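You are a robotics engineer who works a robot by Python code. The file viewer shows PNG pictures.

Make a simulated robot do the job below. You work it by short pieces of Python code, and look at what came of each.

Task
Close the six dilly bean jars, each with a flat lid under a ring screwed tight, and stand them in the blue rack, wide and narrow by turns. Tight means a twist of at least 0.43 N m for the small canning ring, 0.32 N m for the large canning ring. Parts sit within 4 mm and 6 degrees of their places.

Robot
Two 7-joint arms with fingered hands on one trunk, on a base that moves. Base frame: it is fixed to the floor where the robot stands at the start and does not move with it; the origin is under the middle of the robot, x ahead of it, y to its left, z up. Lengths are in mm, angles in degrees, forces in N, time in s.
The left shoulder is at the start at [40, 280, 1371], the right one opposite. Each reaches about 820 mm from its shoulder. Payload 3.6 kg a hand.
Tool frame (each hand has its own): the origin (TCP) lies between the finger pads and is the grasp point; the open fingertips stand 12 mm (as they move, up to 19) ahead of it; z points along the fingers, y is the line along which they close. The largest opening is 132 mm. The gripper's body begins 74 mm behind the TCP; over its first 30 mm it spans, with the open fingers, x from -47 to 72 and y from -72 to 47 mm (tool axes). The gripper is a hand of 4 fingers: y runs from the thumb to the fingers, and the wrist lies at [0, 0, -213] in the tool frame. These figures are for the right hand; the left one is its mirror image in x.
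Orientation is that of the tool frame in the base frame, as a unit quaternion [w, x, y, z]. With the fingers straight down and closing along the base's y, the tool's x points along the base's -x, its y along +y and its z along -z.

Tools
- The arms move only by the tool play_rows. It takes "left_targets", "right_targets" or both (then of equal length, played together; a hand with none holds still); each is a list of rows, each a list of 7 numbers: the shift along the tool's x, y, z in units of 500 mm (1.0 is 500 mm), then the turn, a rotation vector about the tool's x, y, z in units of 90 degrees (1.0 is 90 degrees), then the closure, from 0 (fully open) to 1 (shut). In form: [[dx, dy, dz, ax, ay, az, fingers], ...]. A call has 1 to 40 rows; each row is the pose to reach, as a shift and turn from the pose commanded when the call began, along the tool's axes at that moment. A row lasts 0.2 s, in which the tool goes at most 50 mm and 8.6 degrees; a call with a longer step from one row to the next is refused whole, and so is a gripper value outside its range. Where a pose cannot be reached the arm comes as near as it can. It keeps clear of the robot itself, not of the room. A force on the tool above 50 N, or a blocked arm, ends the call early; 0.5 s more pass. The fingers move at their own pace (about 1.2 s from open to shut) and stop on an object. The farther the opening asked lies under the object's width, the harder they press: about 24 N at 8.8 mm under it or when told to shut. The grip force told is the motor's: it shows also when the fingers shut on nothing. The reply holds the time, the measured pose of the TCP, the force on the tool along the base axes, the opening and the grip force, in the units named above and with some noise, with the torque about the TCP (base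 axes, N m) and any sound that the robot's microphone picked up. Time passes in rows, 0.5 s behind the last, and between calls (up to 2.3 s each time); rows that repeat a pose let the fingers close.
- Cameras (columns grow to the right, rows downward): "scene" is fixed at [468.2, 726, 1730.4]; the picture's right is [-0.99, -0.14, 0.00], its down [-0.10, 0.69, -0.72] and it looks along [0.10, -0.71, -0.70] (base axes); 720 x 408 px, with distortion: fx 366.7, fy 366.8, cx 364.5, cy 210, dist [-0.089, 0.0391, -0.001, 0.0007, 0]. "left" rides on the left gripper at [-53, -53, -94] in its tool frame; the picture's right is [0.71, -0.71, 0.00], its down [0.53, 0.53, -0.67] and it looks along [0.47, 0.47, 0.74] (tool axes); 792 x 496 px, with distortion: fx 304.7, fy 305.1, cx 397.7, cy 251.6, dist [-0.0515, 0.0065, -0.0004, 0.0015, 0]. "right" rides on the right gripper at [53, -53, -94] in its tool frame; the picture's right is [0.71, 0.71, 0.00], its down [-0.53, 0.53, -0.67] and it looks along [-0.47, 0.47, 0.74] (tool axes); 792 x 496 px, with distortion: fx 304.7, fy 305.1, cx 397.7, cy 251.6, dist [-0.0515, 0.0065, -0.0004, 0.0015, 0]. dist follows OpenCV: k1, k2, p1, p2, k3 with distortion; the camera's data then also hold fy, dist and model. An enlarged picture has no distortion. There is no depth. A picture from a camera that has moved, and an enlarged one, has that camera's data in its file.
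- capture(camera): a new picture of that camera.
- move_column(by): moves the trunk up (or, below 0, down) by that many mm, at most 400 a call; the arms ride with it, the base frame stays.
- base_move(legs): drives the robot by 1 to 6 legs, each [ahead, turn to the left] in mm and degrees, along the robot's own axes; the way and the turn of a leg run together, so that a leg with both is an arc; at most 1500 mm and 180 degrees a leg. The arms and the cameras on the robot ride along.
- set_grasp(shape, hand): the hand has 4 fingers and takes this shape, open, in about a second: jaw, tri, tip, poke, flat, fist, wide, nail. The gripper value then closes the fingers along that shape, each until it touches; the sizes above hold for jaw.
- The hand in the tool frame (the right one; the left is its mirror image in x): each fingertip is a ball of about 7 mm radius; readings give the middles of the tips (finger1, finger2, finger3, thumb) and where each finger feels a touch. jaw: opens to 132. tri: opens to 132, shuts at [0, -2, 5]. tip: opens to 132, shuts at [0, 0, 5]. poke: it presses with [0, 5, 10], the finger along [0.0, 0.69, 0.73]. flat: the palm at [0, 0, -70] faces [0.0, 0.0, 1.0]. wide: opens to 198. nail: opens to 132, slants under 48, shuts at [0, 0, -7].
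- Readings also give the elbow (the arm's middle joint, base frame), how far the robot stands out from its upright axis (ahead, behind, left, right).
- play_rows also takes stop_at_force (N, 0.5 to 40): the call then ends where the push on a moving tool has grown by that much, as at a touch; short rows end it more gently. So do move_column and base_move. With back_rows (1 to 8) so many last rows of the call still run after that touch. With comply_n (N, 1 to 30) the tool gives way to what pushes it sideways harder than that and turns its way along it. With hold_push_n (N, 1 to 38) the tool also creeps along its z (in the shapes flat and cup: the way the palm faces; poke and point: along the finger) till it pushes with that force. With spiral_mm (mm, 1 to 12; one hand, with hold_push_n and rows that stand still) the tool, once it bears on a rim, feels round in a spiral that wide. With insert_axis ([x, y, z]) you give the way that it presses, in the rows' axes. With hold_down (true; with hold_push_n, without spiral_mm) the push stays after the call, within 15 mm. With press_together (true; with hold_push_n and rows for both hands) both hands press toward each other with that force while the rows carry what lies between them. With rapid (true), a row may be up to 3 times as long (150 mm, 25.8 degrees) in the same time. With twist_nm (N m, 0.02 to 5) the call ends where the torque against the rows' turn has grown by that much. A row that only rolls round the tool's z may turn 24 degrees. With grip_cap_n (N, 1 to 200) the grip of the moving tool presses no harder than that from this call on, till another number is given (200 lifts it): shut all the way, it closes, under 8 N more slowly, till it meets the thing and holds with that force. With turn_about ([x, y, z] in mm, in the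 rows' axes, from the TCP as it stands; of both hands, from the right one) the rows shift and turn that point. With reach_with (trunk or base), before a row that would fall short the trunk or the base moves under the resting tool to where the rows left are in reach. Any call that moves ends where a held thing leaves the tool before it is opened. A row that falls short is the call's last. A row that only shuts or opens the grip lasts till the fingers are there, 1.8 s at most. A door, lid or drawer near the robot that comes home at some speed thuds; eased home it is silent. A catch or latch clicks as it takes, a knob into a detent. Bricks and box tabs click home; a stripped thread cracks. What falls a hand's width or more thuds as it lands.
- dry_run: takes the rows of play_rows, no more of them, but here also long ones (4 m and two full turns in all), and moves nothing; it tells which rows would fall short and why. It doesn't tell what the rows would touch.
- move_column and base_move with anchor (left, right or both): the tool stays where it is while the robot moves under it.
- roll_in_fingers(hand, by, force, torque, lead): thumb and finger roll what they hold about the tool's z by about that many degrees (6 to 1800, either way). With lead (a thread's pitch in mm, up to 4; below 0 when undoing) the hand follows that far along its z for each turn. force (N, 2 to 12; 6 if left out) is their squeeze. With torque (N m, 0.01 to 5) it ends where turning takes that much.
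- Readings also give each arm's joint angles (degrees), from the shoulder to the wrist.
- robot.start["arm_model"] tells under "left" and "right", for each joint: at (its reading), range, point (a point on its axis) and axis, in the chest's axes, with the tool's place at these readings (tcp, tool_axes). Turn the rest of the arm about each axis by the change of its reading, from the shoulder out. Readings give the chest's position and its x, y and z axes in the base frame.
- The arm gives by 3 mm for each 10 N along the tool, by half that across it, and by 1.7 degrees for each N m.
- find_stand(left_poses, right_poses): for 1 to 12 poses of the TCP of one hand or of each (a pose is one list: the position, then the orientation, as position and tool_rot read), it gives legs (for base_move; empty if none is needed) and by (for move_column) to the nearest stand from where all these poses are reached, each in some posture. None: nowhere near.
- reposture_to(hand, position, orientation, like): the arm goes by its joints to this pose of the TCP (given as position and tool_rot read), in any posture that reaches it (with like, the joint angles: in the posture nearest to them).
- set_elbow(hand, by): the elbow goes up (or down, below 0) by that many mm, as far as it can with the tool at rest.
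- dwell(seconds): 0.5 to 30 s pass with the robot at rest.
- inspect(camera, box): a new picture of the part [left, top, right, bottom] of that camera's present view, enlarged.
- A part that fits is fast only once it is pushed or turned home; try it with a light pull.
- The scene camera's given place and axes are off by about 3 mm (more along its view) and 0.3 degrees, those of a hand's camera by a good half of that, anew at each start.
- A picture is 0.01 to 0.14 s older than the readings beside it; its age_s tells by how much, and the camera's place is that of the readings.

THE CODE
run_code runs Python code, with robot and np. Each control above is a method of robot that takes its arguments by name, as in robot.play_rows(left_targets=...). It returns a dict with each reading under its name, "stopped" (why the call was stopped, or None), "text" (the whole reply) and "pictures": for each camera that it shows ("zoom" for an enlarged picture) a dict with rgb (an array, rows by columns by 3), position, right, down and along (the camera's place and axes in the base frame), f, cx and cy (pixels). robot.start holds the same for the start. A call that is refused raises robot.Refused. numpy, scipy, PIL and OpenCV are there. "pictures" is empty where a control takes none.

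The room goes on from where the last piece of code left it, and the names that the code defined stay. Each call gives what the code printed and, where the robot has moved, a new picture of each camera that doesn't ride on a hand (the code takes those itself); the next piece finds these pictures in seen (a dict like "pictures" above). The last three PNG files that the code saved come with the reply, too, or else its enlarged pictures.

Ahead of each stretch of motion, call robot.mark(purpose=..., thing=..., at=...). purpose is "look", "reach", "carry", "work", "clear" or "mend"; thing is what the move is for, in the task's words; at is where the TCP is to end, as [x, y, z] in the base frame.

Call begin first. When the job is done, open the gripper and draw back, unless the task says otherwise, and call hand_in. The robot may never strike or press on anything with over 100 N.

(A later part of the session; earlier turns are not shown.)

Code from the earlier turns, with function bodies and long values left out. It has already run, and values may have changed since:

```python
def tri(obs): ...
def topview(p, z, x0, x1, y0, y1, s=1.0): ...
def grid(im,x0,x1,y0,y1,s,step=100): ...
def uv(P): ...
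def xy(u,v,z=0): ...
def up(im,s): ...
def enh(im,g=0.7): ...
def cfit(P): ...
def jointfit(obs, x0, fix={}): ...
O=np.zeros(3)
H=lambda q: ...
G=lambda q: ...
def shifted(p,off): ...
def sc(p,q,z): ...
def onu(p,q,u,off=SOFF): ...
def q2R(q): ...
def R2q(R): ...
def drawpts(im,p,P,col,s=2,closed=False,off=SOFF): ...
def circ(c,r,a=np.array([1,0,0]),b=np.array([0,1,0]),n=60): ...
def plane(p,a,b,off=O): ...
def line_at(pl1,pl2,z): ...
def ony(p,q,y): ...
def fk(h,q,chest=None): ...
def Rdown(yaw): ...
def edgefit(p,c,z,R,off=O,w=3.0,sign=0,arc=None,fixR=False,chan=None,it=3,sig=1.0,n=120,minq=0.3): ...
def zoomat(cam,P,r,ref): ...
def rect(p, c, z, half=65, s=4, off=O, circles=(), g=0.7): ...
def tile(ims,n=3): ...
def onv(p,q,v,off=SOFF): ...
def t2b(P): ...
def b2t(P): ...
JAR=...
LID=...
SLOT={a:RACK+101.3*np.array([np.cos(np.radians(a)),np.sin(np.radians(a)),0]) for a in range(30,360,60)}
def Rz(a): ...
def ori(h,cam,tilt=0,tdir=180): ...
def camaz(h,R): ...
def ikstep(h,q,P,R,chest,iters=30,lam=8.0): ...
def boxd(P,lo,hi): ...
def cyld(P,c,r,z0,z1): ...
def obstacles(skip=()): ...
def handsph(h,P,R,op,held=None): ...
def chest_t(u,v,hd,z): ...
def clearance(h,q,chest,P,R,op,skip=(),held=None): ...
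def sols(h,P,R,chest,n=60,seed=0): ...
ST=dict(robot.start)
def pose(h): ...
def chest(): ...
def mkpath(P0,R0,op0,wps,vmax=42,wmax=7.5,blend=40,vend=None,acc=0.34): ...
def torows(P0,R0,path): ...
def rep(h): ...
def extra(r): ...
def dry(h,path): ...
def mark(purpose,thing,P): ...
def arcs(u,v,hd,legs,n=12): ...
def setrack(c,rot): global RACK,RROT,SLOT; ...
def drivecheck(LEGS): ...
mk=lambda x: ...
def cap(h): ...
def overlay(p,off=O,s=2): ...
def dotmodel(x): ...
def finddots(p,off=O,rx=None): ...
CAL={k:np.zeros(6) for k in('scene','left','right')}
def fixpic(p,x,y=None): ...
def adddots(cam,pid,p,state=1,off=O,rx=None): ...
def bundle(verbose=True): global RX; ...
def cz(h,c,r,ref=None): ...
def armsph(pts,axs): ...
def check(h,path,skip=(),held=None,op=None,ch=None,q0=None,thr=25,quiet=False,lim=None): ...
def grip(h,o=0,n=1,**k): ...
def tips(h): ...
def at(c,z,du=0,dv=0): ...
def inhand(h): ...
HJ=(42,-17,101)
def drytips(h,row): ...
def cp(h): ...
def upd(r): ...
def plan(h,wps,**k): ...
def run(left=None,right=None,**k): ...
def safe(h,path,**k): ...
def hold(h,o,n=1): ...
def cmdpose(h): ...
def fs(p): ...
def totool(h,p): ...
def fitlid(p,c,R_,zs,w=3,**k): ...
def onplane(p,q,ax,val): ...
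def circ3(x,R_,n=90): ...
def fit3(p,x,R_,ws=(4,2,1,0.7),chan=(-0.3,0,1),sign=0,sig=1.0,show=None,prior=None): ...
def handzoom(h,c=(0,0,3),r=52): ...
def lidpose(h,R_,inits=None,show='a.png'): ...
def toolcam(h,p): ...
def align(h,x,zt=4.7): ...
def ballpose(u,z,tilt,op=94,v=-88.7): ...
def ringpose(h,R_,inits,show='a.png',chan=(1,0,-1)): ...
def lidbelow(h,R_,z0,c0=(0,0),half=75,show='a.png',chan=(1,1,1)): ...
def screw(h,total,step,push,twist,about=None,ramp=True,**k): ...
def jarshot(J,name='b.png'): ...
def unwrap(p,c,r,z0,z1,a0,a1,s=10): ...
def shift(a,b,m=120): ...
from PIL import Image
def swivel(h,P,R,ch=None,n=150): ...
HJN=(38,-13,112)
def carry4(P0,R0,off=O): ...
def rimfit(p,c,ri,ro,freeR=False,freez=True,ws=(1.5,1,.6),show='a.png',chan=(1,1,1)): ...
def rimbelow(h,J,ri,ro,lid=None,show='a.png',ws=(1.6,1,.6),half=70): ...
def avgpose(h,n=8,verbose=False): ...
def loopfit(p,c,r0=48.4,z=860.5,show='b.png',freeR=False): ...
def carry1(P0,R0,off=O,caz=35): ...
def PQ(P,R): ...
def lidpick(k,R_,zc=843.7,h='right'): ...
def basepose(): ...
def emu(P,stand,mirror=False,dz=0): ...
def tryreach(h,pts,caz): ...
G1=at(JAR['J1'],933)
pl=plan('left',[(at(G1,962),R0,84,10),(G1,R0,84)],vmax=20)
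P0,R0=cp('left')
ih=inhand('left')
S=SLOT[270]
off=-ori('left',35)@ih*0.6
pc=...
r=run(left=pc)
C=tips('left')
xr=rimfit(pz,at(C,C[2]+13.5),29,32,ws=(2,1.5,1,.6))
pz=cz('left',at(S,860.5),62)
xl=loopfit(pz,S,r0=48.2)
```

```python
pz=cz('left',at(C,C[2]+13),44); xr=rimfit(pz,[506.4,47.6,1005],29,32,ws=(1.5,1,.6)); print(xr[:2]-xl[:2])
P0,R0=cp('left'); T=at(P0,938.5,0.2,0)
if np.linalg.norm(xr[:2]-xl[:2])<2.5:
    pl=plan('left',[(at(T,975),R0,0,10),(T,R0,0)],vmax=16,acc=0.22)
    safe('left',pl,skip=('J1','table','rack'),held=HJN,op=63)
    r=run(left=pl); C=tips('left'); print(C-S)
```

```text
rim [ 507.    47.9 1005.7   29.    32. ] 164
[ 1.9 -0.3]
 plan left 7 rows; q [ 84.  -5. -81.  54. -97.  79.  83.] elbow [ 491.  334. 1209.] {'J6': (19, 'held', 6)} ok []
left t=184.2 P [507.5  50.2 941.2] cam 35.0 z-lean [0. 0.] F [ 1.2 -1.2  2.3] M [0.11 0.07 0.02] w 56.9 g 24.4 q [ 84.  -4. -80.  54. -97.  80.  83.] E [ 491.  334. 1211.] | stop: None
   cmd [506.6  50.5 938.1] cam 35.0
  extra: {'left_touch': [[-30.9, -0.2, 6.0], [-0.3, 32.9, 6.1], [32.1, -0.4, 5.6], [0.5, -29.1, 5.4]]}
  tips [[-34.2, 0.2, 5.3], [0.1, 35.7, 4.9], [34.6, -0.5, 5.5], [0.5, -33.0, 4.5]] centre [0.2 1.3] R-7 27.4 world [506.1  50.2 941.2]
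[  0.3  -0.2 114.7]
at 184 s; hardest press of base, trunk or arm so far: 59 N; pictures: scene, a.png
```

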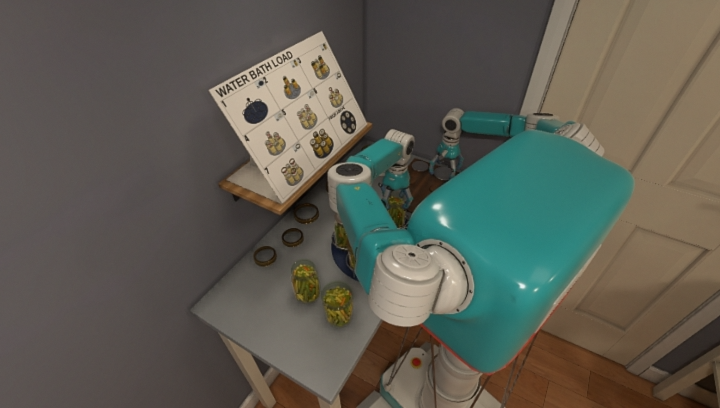

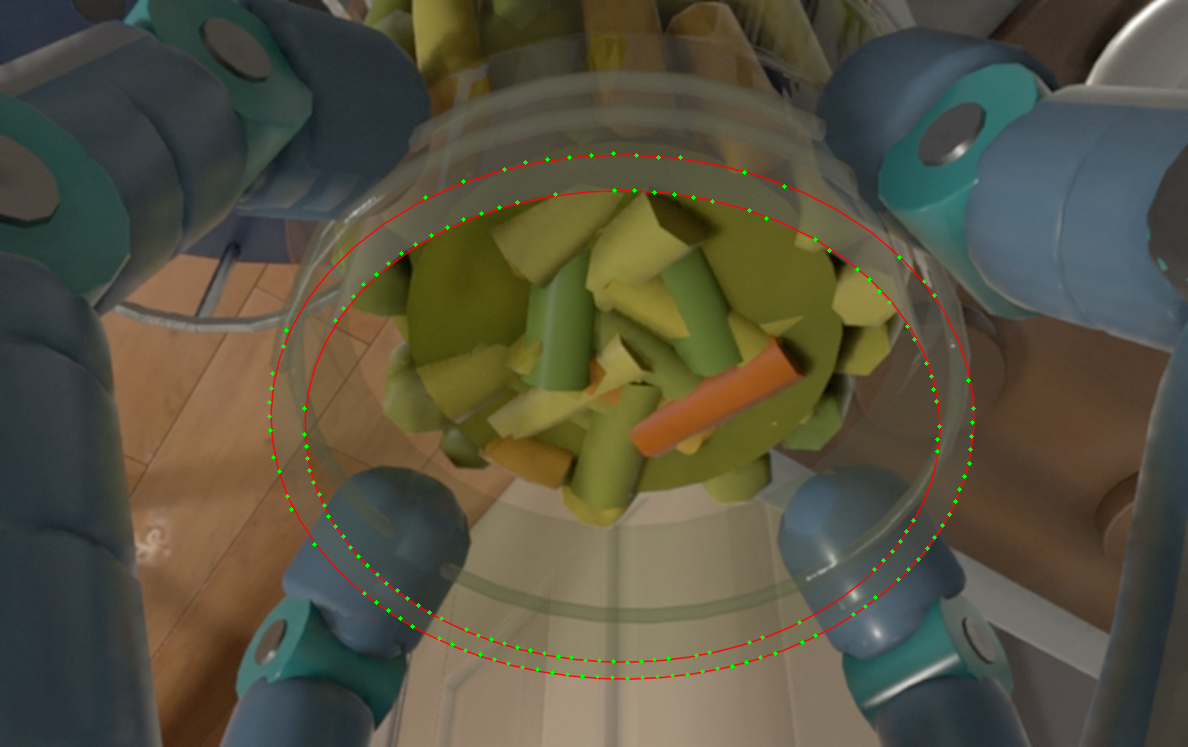

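```python
P0,R0=cp('left')
mark('clear','narrow dilly bean jar',at(P0,990))
r=run(left=[(P0,R0,80)])
def rimsearch(h,c,ri,ro,span=3,**k):
    pz=cz(h,c,ro+13); best=None
    for du in (-span*.6,0,span*.6):
        for dv in (-span*.6,0,span*.6):
            import io,contextlib
            b=io.StringIO()
            with contextlib.redirect_stdout(b): y=rimfit(pz,at(c,c[2],du,dv),ri,ro,show=None,**k)
            n=int(b.getvalue().split()[-1])
            if best is None or n>best[0]: best=(n,y)
    return rimfit(pz,best[1][:3],ri,ro,ws=(.8,.6),**k)
xr=rimsearch('left',at(C,953.7),29,32)
pz=cz('left',at(S,860.5),62); xl=loopfit(pz,S,r0=48.2); print(xr[:2]-xl[:2],S)
JAR['J1']=at(S[:2]+xr[:2]-xl[:2],953.7)
P0,R0=cp('left')
pl=plan('left',[(at(P0,990),R0,80,12),(np.array([435,110,992.]),ori('left',38),84,40),(np.array([425,260,992.]),ori('left',45),96,50),(at(JAR['J5'],982),ori('left',50),104,15),(at(JAR['J5'],965),ori('left',50),104)])
q=check('left',pl,skip=('J1',),thr=40); print(robot.dry_run(left_targets=torows(P0,R0,pl))['text'].split('\n')[0])
```

```text
left t=186.2 P [506.3  50.  940.9] cam 35.0 z-lean [0. 0.] F [ 0.2  0.1 -1.1] M [ 0.    0.   -0.05] w 79.3 g 0.1 q [ 84.  -4. -81.  54. -97.  79.  83.] E [ 491.  334. 1211.] | stop: None
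   cmd [506.7  50.5 938.1] cam 35.0
  extra: {'left_mean force': [0.52, -0.26, -0.57], 'right_mean force': [-0.28, -0.14, 0.15]}
  rim [506.7  50.5 954.   29.   32. ] 186
  loop [505.   50.7  48.2] 57
[ 1.8 -0.2] [505.8  50.4 826.5]
 plan left 14 rows; q [  68.   68.  -85.  140. -108.   76.  112.] elbow [ 534.  706. 1257.] {'knob': (5, 'finger', 5), 'J2': (25, 'finger', 8), 'J3': (19, 'finger', 13), 'J5': (16, 'finger', 13), 'J6': (18, 'finger', 0)} BAD [('knob', 'finger', 7, 4), ('knob', 'finger', 5, 5)]
every row is in reach
at 186 s; hardest press of base, trunk or arm so far: 59 N; pictures: scene, a.png, b.png
```

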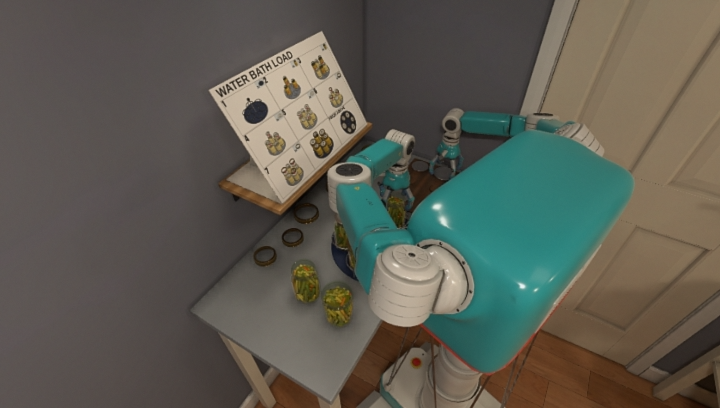

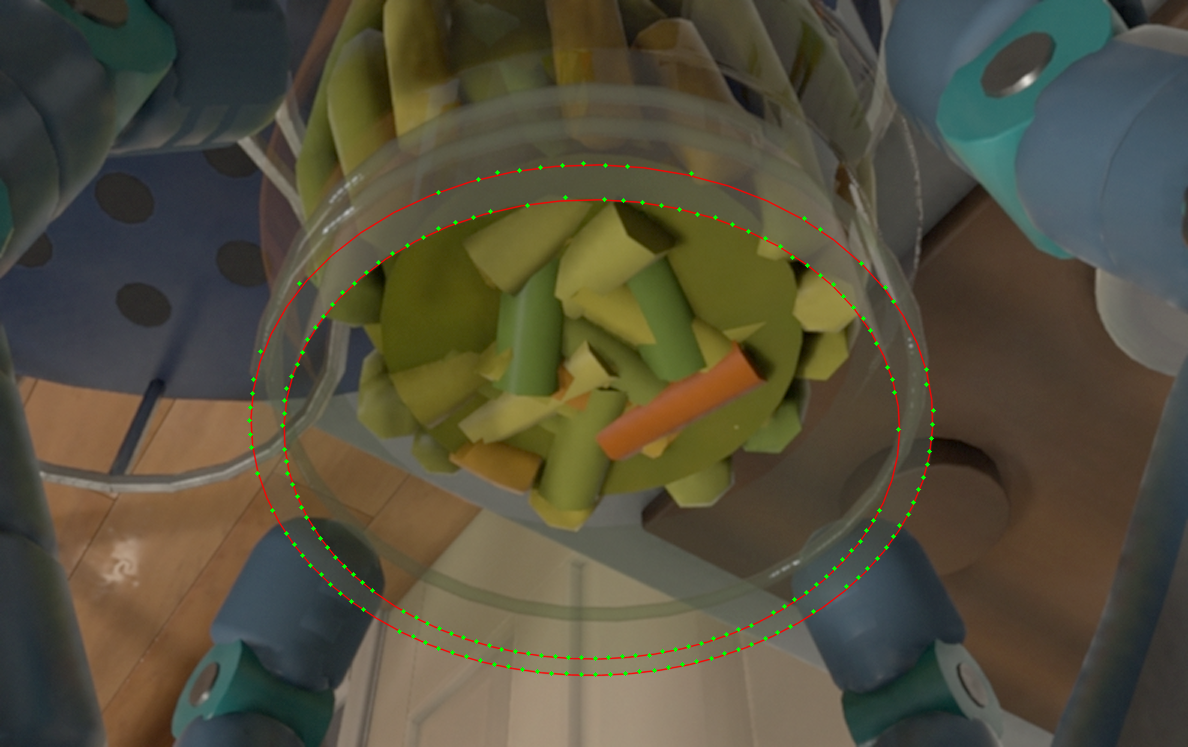

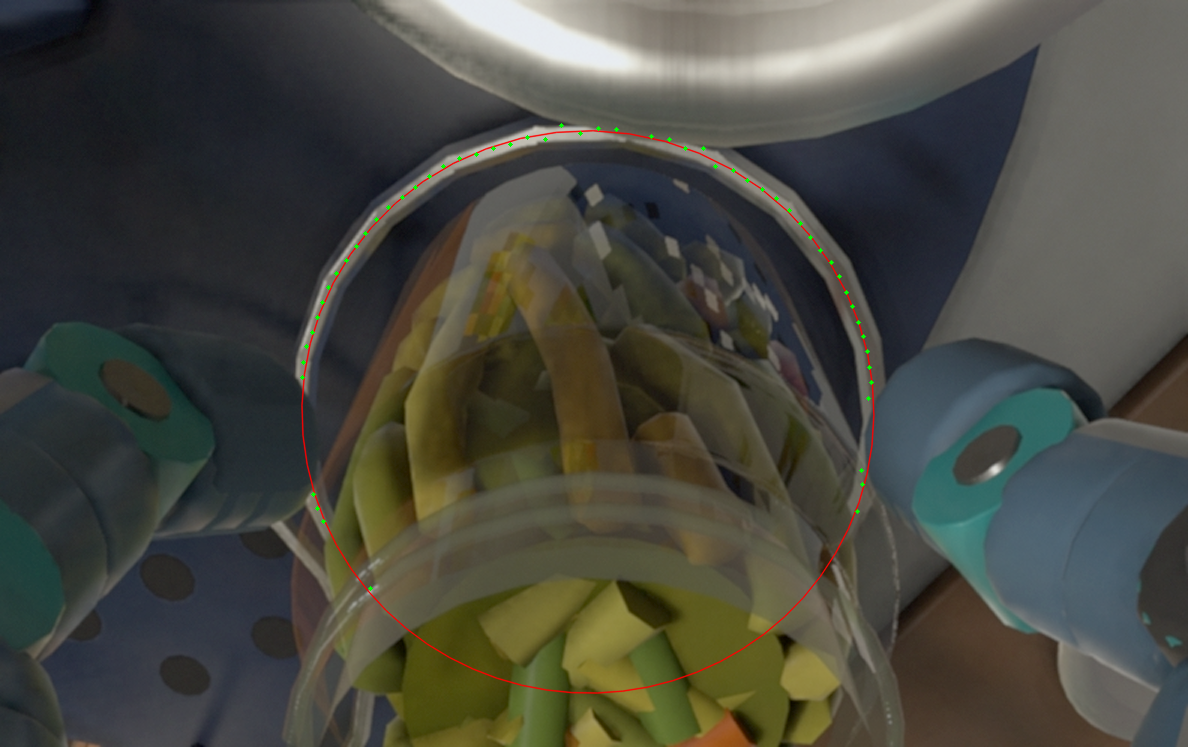

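```python
JAR['J1']=np.array([507.,50.3,953.7])
pl=plan('left',[(at(P0,990),R0,80,12),(np.array([420,80,990.]),ori('left',45),84,40),(np.array([420,270,988.]),ori('left',55),96,50),(at(JAR['J5'],976,-4,-25),ori('left',60),104,15),(at(JAR['J5'],964),ori('left',60),104)])
safe('left',pl,skip=('J1',),thr=40)
mark('reach','wide dilly bean jar',at(JAR['J5'],923))
r=run(left=pl)
xr=rimsearch('left',JAR['J5'],37,40)
```

```text
plan left 14 rows; q [  68.   68.  -85.  140. -109.   76.  122.] elbow [ 534.  705. 1257.] {'knob': (10, 'finger', 5), 'J2': (22, 'finger', 8), 'J3': (24, 'finger', 12), 'J5': (15, 'finger', 13), 'J6': (18, 'finger', 0)} ok []
left t=189.4 P [479.2 434.3 963.8] cam 59.9 z-lean [-0.2  0.1] F [-0.6 -0.   0.2] M [-0.01  0.04  0.  ] w 102.8 g 0.1 q [  67.   68.  -85.  141. -108.   76.  122.] E [ 535.  708. 1258.] | stop: None
   cmd [480.  432.6 964.1] cam 60.0
  rim [481.1 432.7 939.3  37.   40. ] 153
at 189 s; hardest press of base, trunk or arm so far: 59 N; pictures: scene, a.png
```

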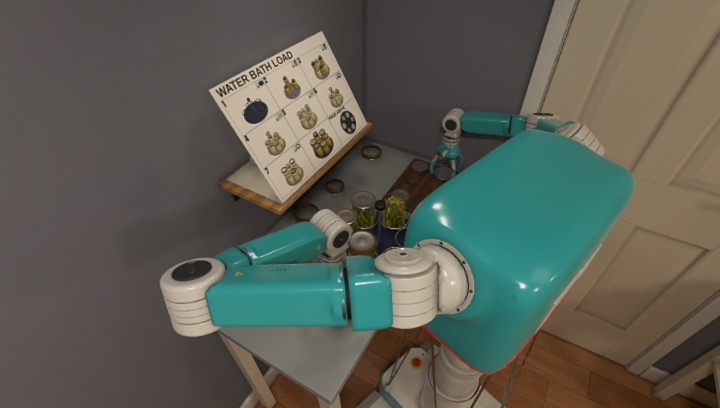

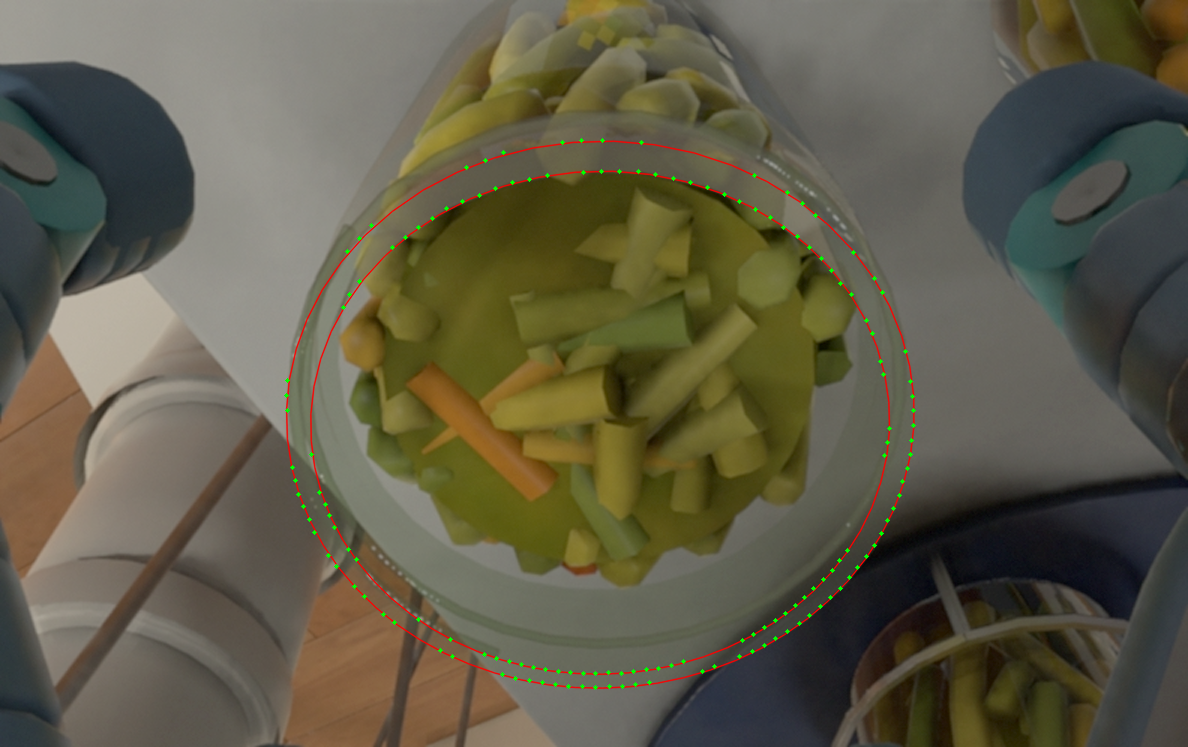

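```python
JAR['J5']=np.array([480.8,432.7,939.]); P0,R0=cp('left'); G5=at(JAR['J5'],923); S=SLOT[210]; print(S)
pl=plan('left',[(G5,R0,102)],vmax=20)
q=check('left',pl,skip=('J5',),thr=40)
def carry5(P0,R0,off=O):
    return mkpath(P0,R0,0,[(at(P0,948,0,-3),R0,0,12),(np.array([462,385,984.]),ori('left',61),0,25),(np.array([405,300,988.]),ori('left',63),0,40),(np.array([408,170,988.]),ori('left',66),0,40),(at(S,984)+off,ori('left',68),0)],vmax=34,acc=0.25)
pc=carry5(G5,R0); q2=check('left',pc,skip=('J5','table'),held=HJ,op=80,q0=q,thr=40)
check('left',[(at(S,928),ori('left',68),98)],skip=('J5','table'),q0=q2,thr=40)
t=robot.dry_run(left_targets=torows(P0,R0,list(pl)+list(pc)+[(at(S,z,0,-3),ori('left',68),0) for z in (965,945,926)]))['text']; print(t.split('\n')[0])
if 'every row' in t:
    mark('reach','wide dilly bean jar',G5); run(left=pl); r=grip('left',grip_cap_n=200)
```

```text
[419.4 102.9 826.5]
 plan left 5 rows; q [  63.   64.  -88.  136. -116.   74.  122.] elbow [ 534.  701. 1229.] {'J3': (22, 'finger', 4)} ok []
 plan left 15 rows; q [  84.    5.  -78.   88. -100.   86.  140.] elbow [ 523.  372. 1222.] {'knob': (21, 'finger', 12), 'rack': (11, 'held', 13), 'J1': (23, 'held', 14), 'J2': (20, 'held', 7), 'J3': (29, 'finger', 0)} ok []
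 plan left 1 rows; q [  79.    3.  -83.   84. -104.   81.  138.] elbow [ 514.  372. 1192.] {'knob': (25, 'finger', 0), 'J1': (18, 'finger', 0)} ok []
every row is in reach
left t=190.7 P [481.8 432.8 922.7] cam 60.0 z-lean [-0.3  0.2] F [0.9 0.  0.2] M [ 0.02 -0.01  0.  ] w 103.2 g 0.0 q [  62.   65.  -87.  136. -115.   74.  121.] E [ 536.  702. 1227.] | stop: None
   cmd [480.6 432.8 923.1] cam 60.0
left t=193.0 P [482.1 432.9 923.1] cam 59.6 z-lean [-0.4 -0. ] F [0.7 2.1 0.4] M [-0.03 -0.   -0.05] w 73.1 g 24.6 q [  62.   65.  -87.  137. -115.   74.  121.] E [ 534.  703. 1229.] | stop: None
  extra: {'left_mean force': [0.09, 0.19, 0.22], 'left_touch': [[-37.8, 0.4, 5.3], [0.6, 41.6, 5.6], [41.5, 0.0, 6.4], [-0.4, -38.5, 5.1]], 'right_mean force': [0.08, 0.0, -0.1]}
  tips [[-42.3, 0.3, 5.4], [-0.4, 45.5, 5.2], [45.8, 0.4, 5.2], [-0.6, -42.4, 5.0]] centre [1.8 1.5] R-7 37.0 world [481.  430.8 923.1]
at 193 s; hardest press of base, trunk or arm so far: 59 N; pictures: scene
```

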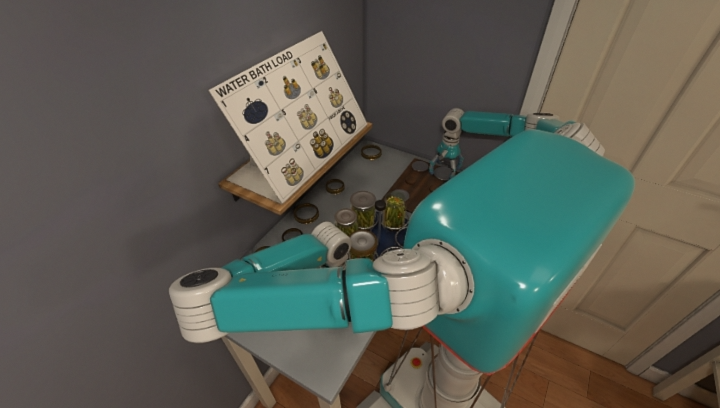

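```python
P0,R0=cp('left'); ih=inhand('left'); off=-ori('left',68)@ih*0.8
pc=carry5(P0,R0,off); safe('left',pc,skip=('J5','table'),held=HJ,op=80)
mark('carry','wide dilly bean jar',at(S,928))
r=run(left=pc); C=tips('left')
xr=rimsearch('left',at(C,C[2]+15),37,40)
pz=cz('left',at(S,860.5),62); xl=loopfit(pz,S,r0=48.2); print(xr[:2]-xl[:2],S)
```

```text
plan left 15 rows; q [  83.    5.  -78.   88. -100.   86.  140.] elbow [ 524.  374. 1220.] {'knob': (21, 'finger', 12), 'rack': (11, 'held', 13), 'J1': (23, 'held', 14), 'J2': (20, 'held', 7)} ok []
left t=196.5 P [419.7 105.3 984. ] cam 68.0 z-lean [-0.  -0.4] F [ 0.5  0.9 -6.8] M [-0.01 -0.03  0.  ] w 72.9 g 24.2 q [ 84.   5. -78.  89. -99.  86. 140.] E [ 526.  374. 1225.] | stop: None
   cmd [420.  104.7 984. ] cam 68.0
  extra: {'left_touch': [[-38.6, -0.2, 5.9], [0.0, 40.2, 6.0], [42.0, 0.5, 5.5], [0.4, -39.2, 5.4]]}
  tips [[-42.3, 0.3, 5.4], [-0.4, 45.5, 5.2], [45.4, -0.5, 4.9], [-0.6, -42.4, 5.0]] centre [1.6 1.5] R-7 36.9 world [418.9 103.2 984. ]
  rim [419.4 103.5 998.5  37.   40. ] 144
  loop [418.4 102.5  48.2] 64
[0.9 1.1] [419.4 102.9 826.5]
at 197 s; hardest press of base, trunk or arm so far: 59 N; pictures: scene, a.png, b.png
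```

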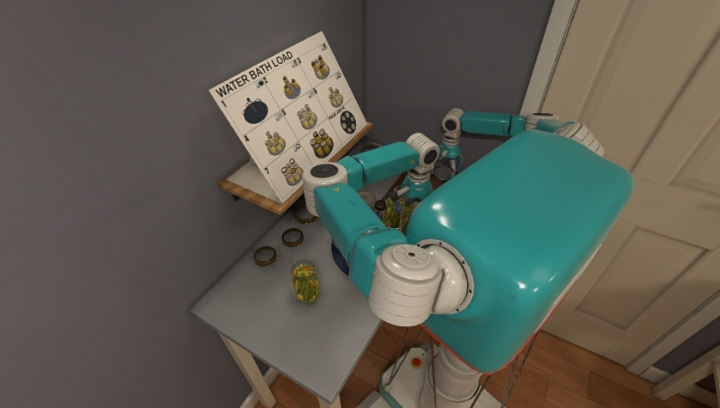

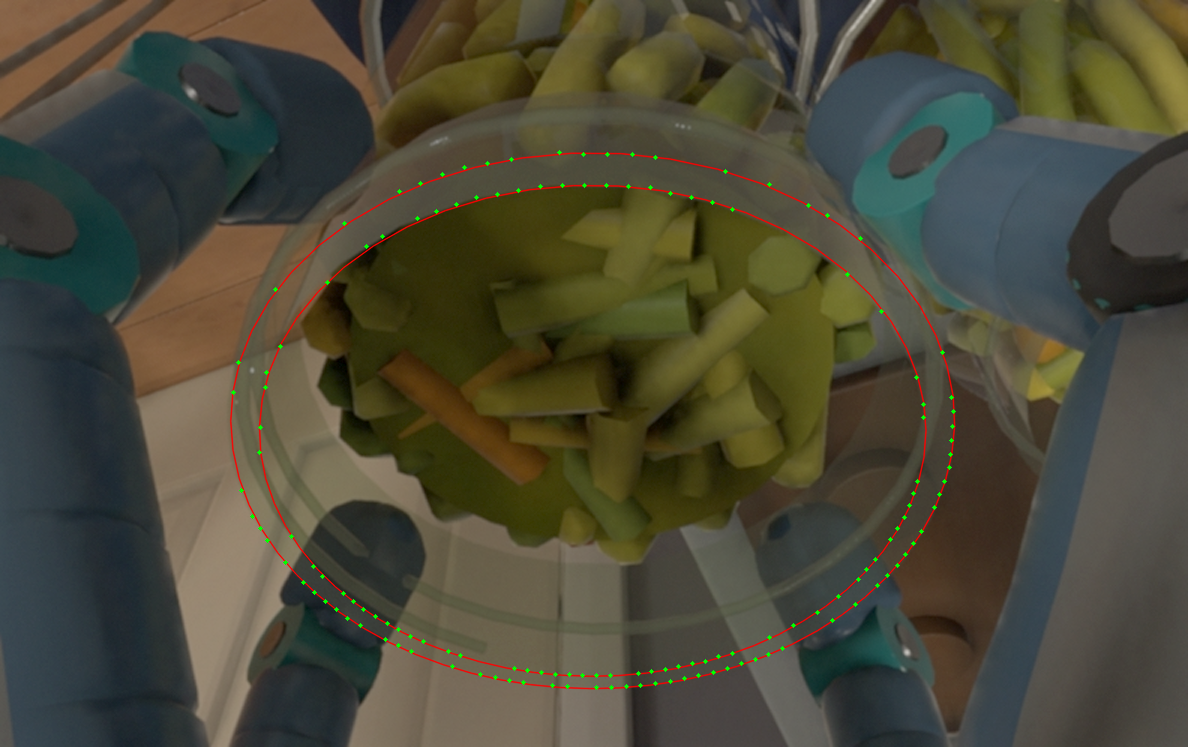

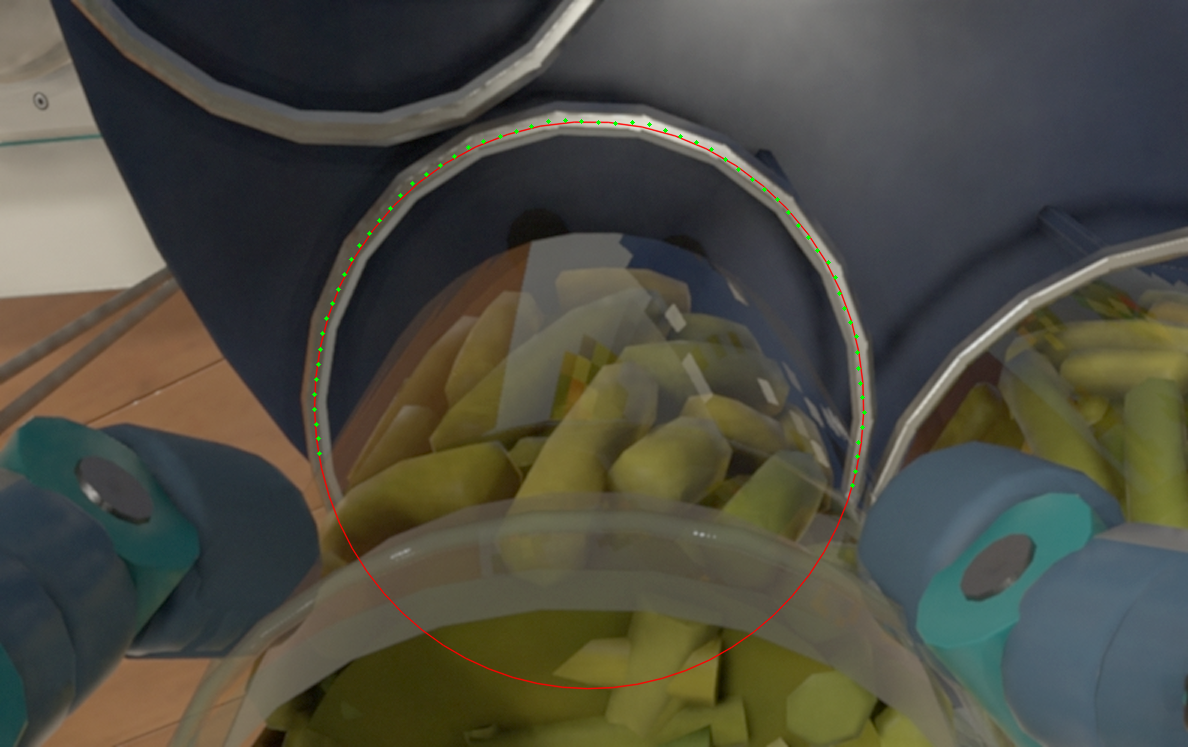

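```python
P0,R0=cp('left'); T=at(P0,928.5,-1.0,-0.3)
pl=plan('left',[(at(T,968),R0,0,10),(T,R0,0)],vmax=16,acc=0.22)
safe('left',pl,skip=('J5','table','rack'),held=HJ,op=80)
r=run(left=pl); C=tips('left'); print(C-S)
Fz=b2t(ST['left_ft_force'])[2]
if Fz>-4.5 and not r['stopped']:
    P0,R0=cp('left'); mark('clear','wide dilly bean jar',at(P0,985)); r=run(left=[(P0,R0,98)])
    xr=rimsearch('left',at(C,946),37,40)
    pz=cz('left',at(S,860.5),62); xl=loopfit(pz,S,r0=48.2); print(xr[:2]-xl[:2],S)
```

```text
plan left 7 rows; q [  79.    3.  -83.   84. -104.   81.  139.] elbow [ 516.  372. 1193.] {'knob': (22, 'finger', 3), 'J1': (22, 'finger', 6)} ok []
left t=198.4 P [419.1 102.2 930.8] cam 67.8 z-lean [-0.3 -0.4] F [ 1.2 -0.7  2.9] M [-0.    0.12  0.02] w 72.8 g 24.1 q [  80.    3.  -83.   85. -104.   81.  139.] E [ 518.  375. 1196.] | stop: None
   cmd [419.1 104.4 929. ] cam 68.0
  extra: {'left_touch': [[-38.0, 0.2, 6.2], [0.2, 41.3, 5.9], [42.5, -0.8, 5.9], [-0.1, -38.5, 4.9]]}
  tips [[-42.3, 0.3, 5.4], [-0.4, 45.5, 5.2], [45.4, -0.5, 4.9], [-0.6, -42.4, 5.0]] centre [1.6 1.5] R-7 36.9 world [418.3 100.2 930.8]
[ -1.2  -2.8 104.3]
left t=200.4 P [419.1 103.6 931.1] cam 67.8 z-lean [-0.3 -0.4] F [ 0.3 -0.5 -0.1] M [ 0.02 -0.01 -0.02] w 96.7 g 0.0 q [  80.    3.  -83.   85. -103.   81.  139.] E [ 517.  373. 1195.] | stop: None
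   cmd [419.1 104.4 929. ] cam 68.0
  extra: {'left_mean force': [0.61, -0.52, -0.7], 'right_mean force': [0.09, -0.12, -0.21]}
  rim [419.7 100.4 945.7  37.   40. ] 79
  loop [419.8 103.4  48.2] 60
[-0.1 -3. ] [419.4 102.9 826.5]
at 200 s; hardest press of base, trunk or arm so far: 59 N; pictures: scene, a.png, b.png
```

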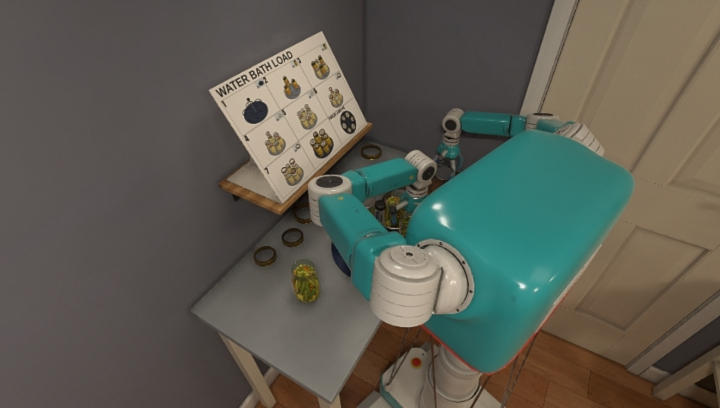

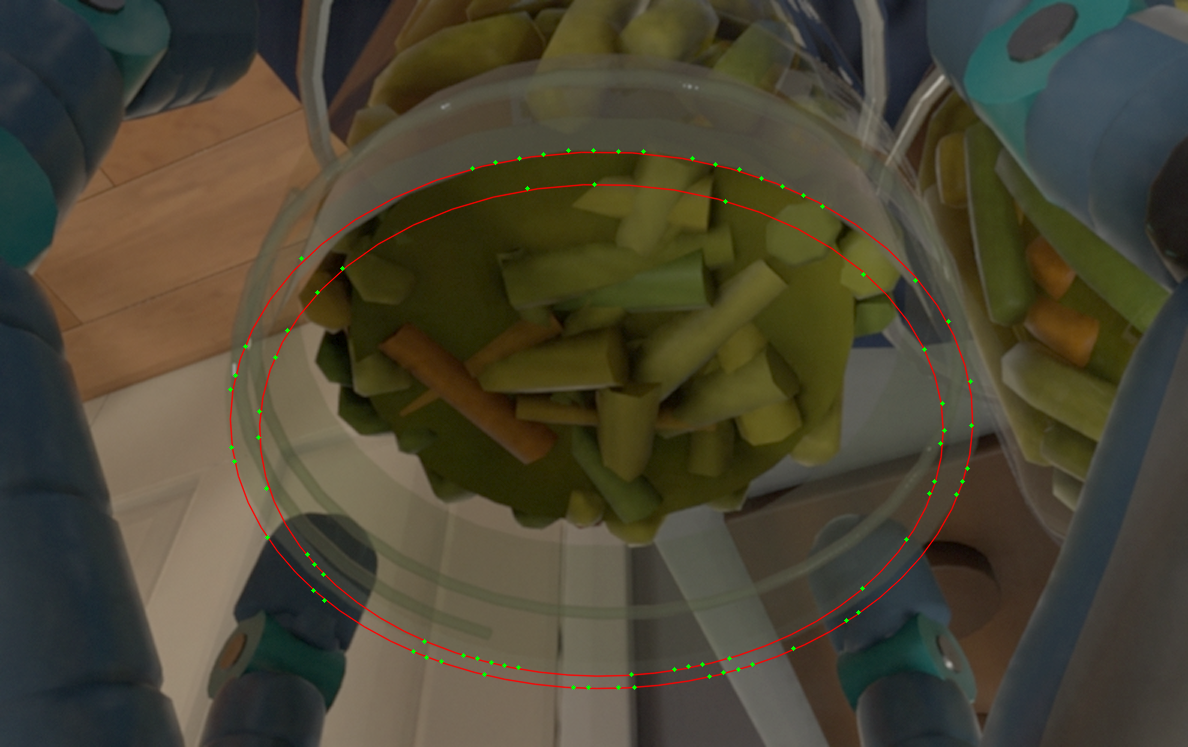

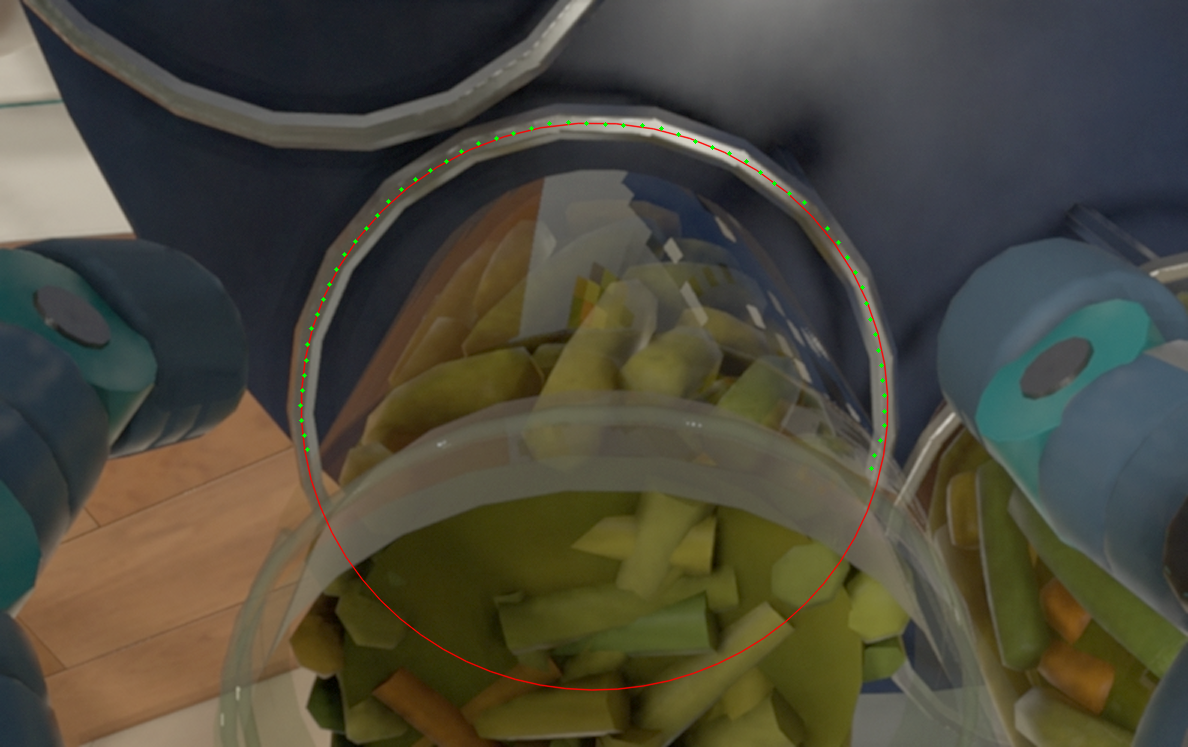

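```python
pz=cz('left',at(xr,946),53); xr=rimfit(pz,[420.6,103.0,946],37,40,ws=(1.2,.8,.6),show='a.png'); print(xr[:2]-xl[:2])
JAR['J5']=at(S[:2]+xr[:2]-xl[:2],946.2)
P0,R0=cp('left')
pl=plan('left',[(at(P0,985),R0,98,15),(np.array([425,220,1030.]),ori('left',72),92,50),(np.array([530,400,1080.]),ori('left',70),90,60),(np.array([565,520,1085.]),ori('left',66),88)])
safe('left',pl,skip=('J5',),thr=40)
mark('clear','wide dilly bean jar',pl[-1][0])
r=run(left=pl)
p=cap('left'); Image.fromarray(overlay(fixpic(p,CAL['left']))).save('b.png')
x=lidpose('right',41.8,inits=([0,0,18,0,0],[1,1,19,0,0],[-1,-1,17,0,0]),show='c.png'); P,R=pose('right'); print(P+R@x[:3])
```

```text
rim [421.  103.2 945.6  37.   40. ] 182
[ 1.2 -0.2]
 plan left 15 rows; q [ 66.  91. -62. 131. -82.  84.  95.] elbow [ 459.  788. 1325.] {'knob': (10, 'finger', 2), 'J1': (19, 'finger', 0)} ok []
left t=203.9 P [ 564.3  520.  1083.5] cam 66.1 z-lean [-0.1 -0.2] F [0.2 0.4 0.5] M [-0.03 -0.04 -0.02] w 90.6 g 0.1 q [ 64.  91. -60. 132. -82.  84.  95.] E [ 457.  790. 1324.] | stop: None
   cmd [ 565.  520. 1085.] cam 66.0
  in hand [ 0.5 -1.1 18.  -0.   0.2] 119 0.05
[ 451.5 -289.2  841.7]
at 204 s; hardest press of base, trunk or arm so far: 59 N; pictures: scene, a.png, b.png, c.png
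```

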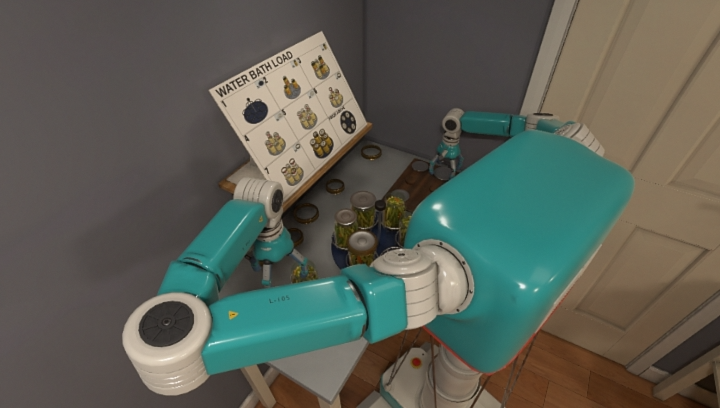

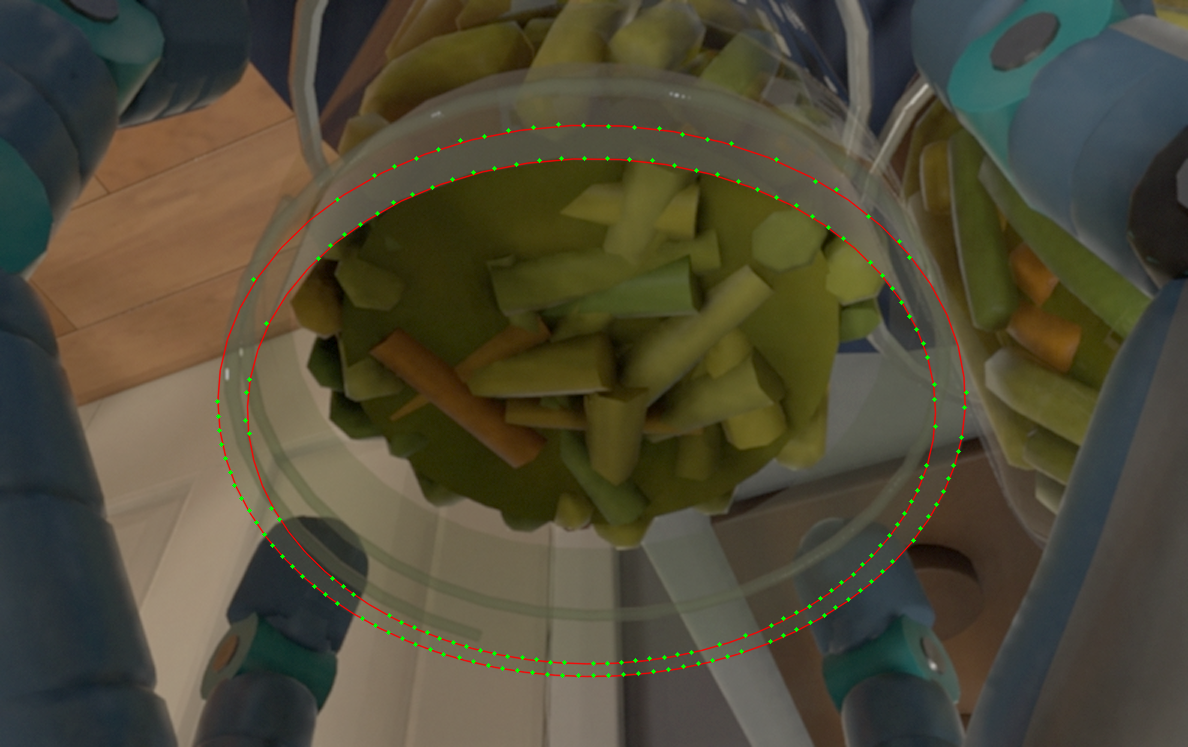

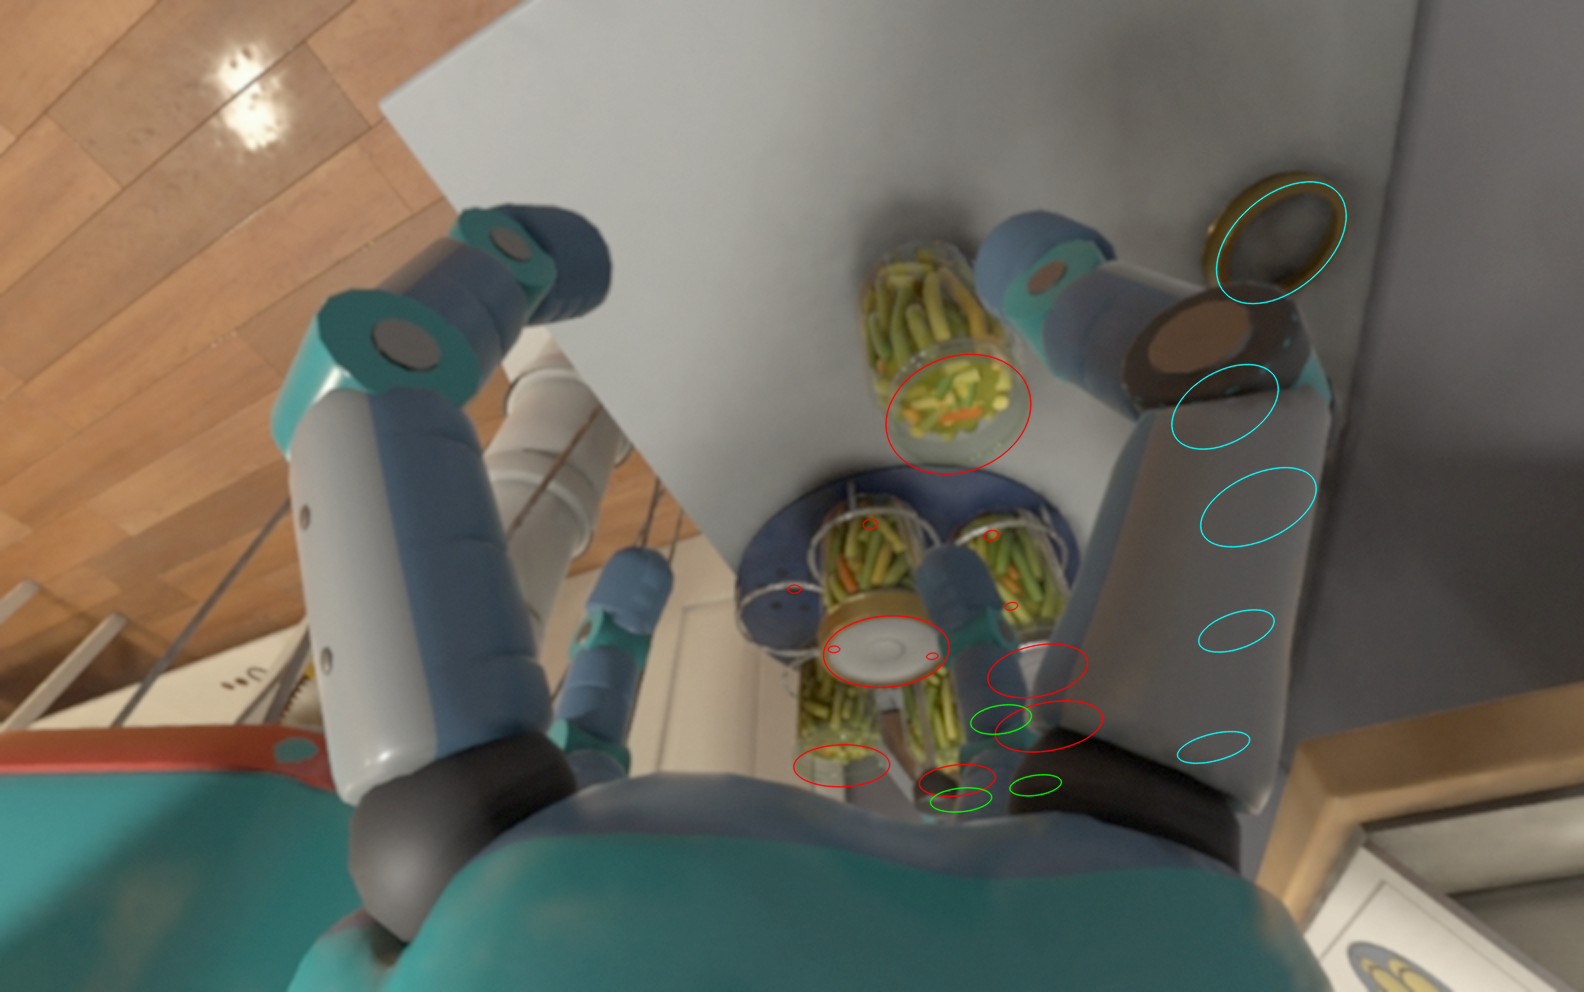

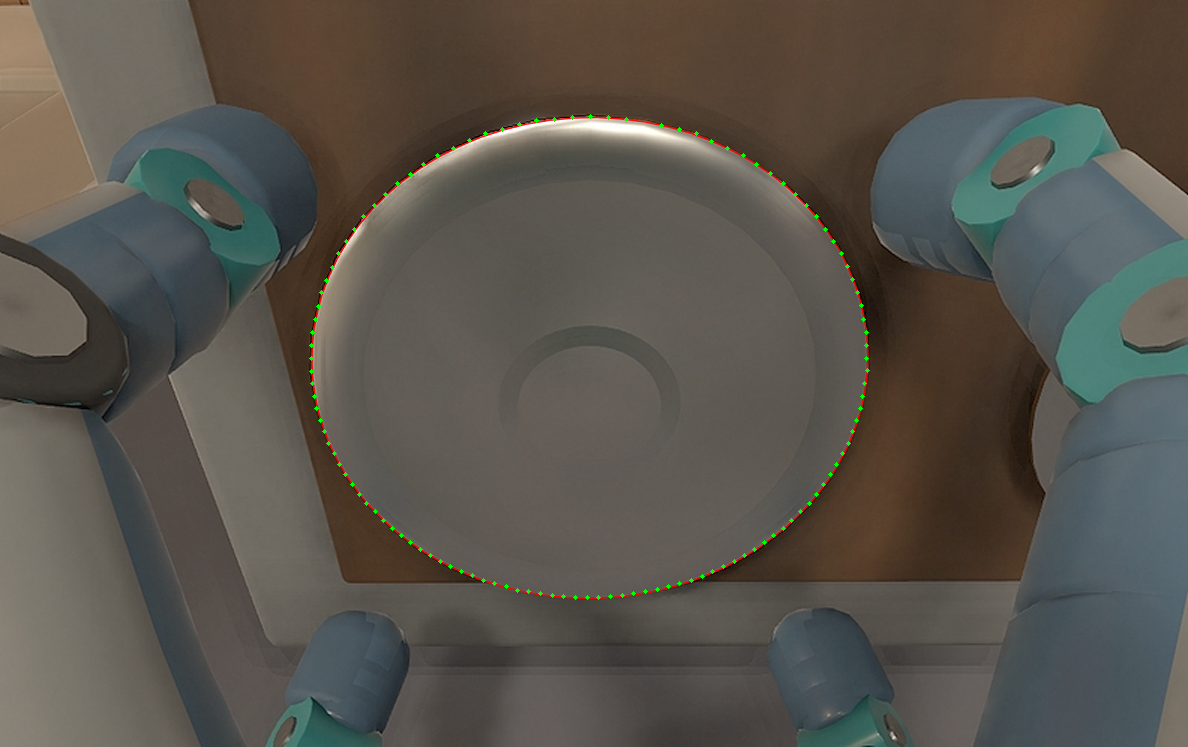

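```python
xr=rimsearch('left',JAR['J3']+[0,3,0],29,32,freez=False,show='b.png') if False else rimfit(cz('left',JAR['J3']+[0,3,0],45),JAR['J3']+[0,3.5,0],29,32,freez=False,ws=(2,1.5,1,.6),show='b.png')
mark('reach','large flat lid',at(LID['E'],844))
P0,R0=cp('right'); print(P0)
y=lidpick('E',41.8,zc=P0[2]-18+3.0)
```

```text
rim [599.4 417.5 947.2  29.   32. ] 68
[ 451.6 -290.   858.9]
right t=205.1 P [ 451.2 -288.6  844.6] cam 89.7 z-lean [-0.1 -0.2] F [ 0.3 -0.3  0.7] M [-0.01  0.01 -0.01] w 95.3 g 0.2 q [ 37.  57. -46.  73.  69. -77.  44.] E [ 175. -256. 1136.] | stop: None
   cmd [ 451.3 -289.2  843.9] cam 90.0
  in hand [ 0.1 -1.   2.9 -0.   0.1] 120 0.06
lid at [ 450.5 -287.9  841.7]
right t=206.4 P [ 452.2 -289.   843.6] cam 89.7 z-lean [-0.1 -0.2] F [-0.8 -0.2  0. ] M [-0.01 -0.    0.01] w 81.2 g 2.2 q [ 37.  57. -46.  73.  69. -77.  44.] E [ 171. -256. 1135.] | stop: None
  extra: {'left_mean force': [0.07, -0.15, 0.25], 'right_mean force': [0.02, -0.19, 0.01], 'right_touch': [[40.7, -0.9, 4.8], [0.1, 40.0, 4.7], [-41.6, -1.0, 4.3], [-1.2, -43.4, 6.2]]}
  tips [[45.4, 0.0, 4.8], [0.3, 45.1, 5.0], [-48.0, 0.4, 4.5], [-0.5, -47.2, 5.5]] centre [-1.3 -1. ] R-7 39.4 world [ 450.5 -289.2  843.6]
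  in hand [-1.  -1.3  2.8 -0.4 -0.1] 104 0.07
touch z [4.8 4.7 4.3 6.2]
at 206 s; hardest press of base, trunk or arm so far: 59 N; pictures: scene, b.png, a.png
```

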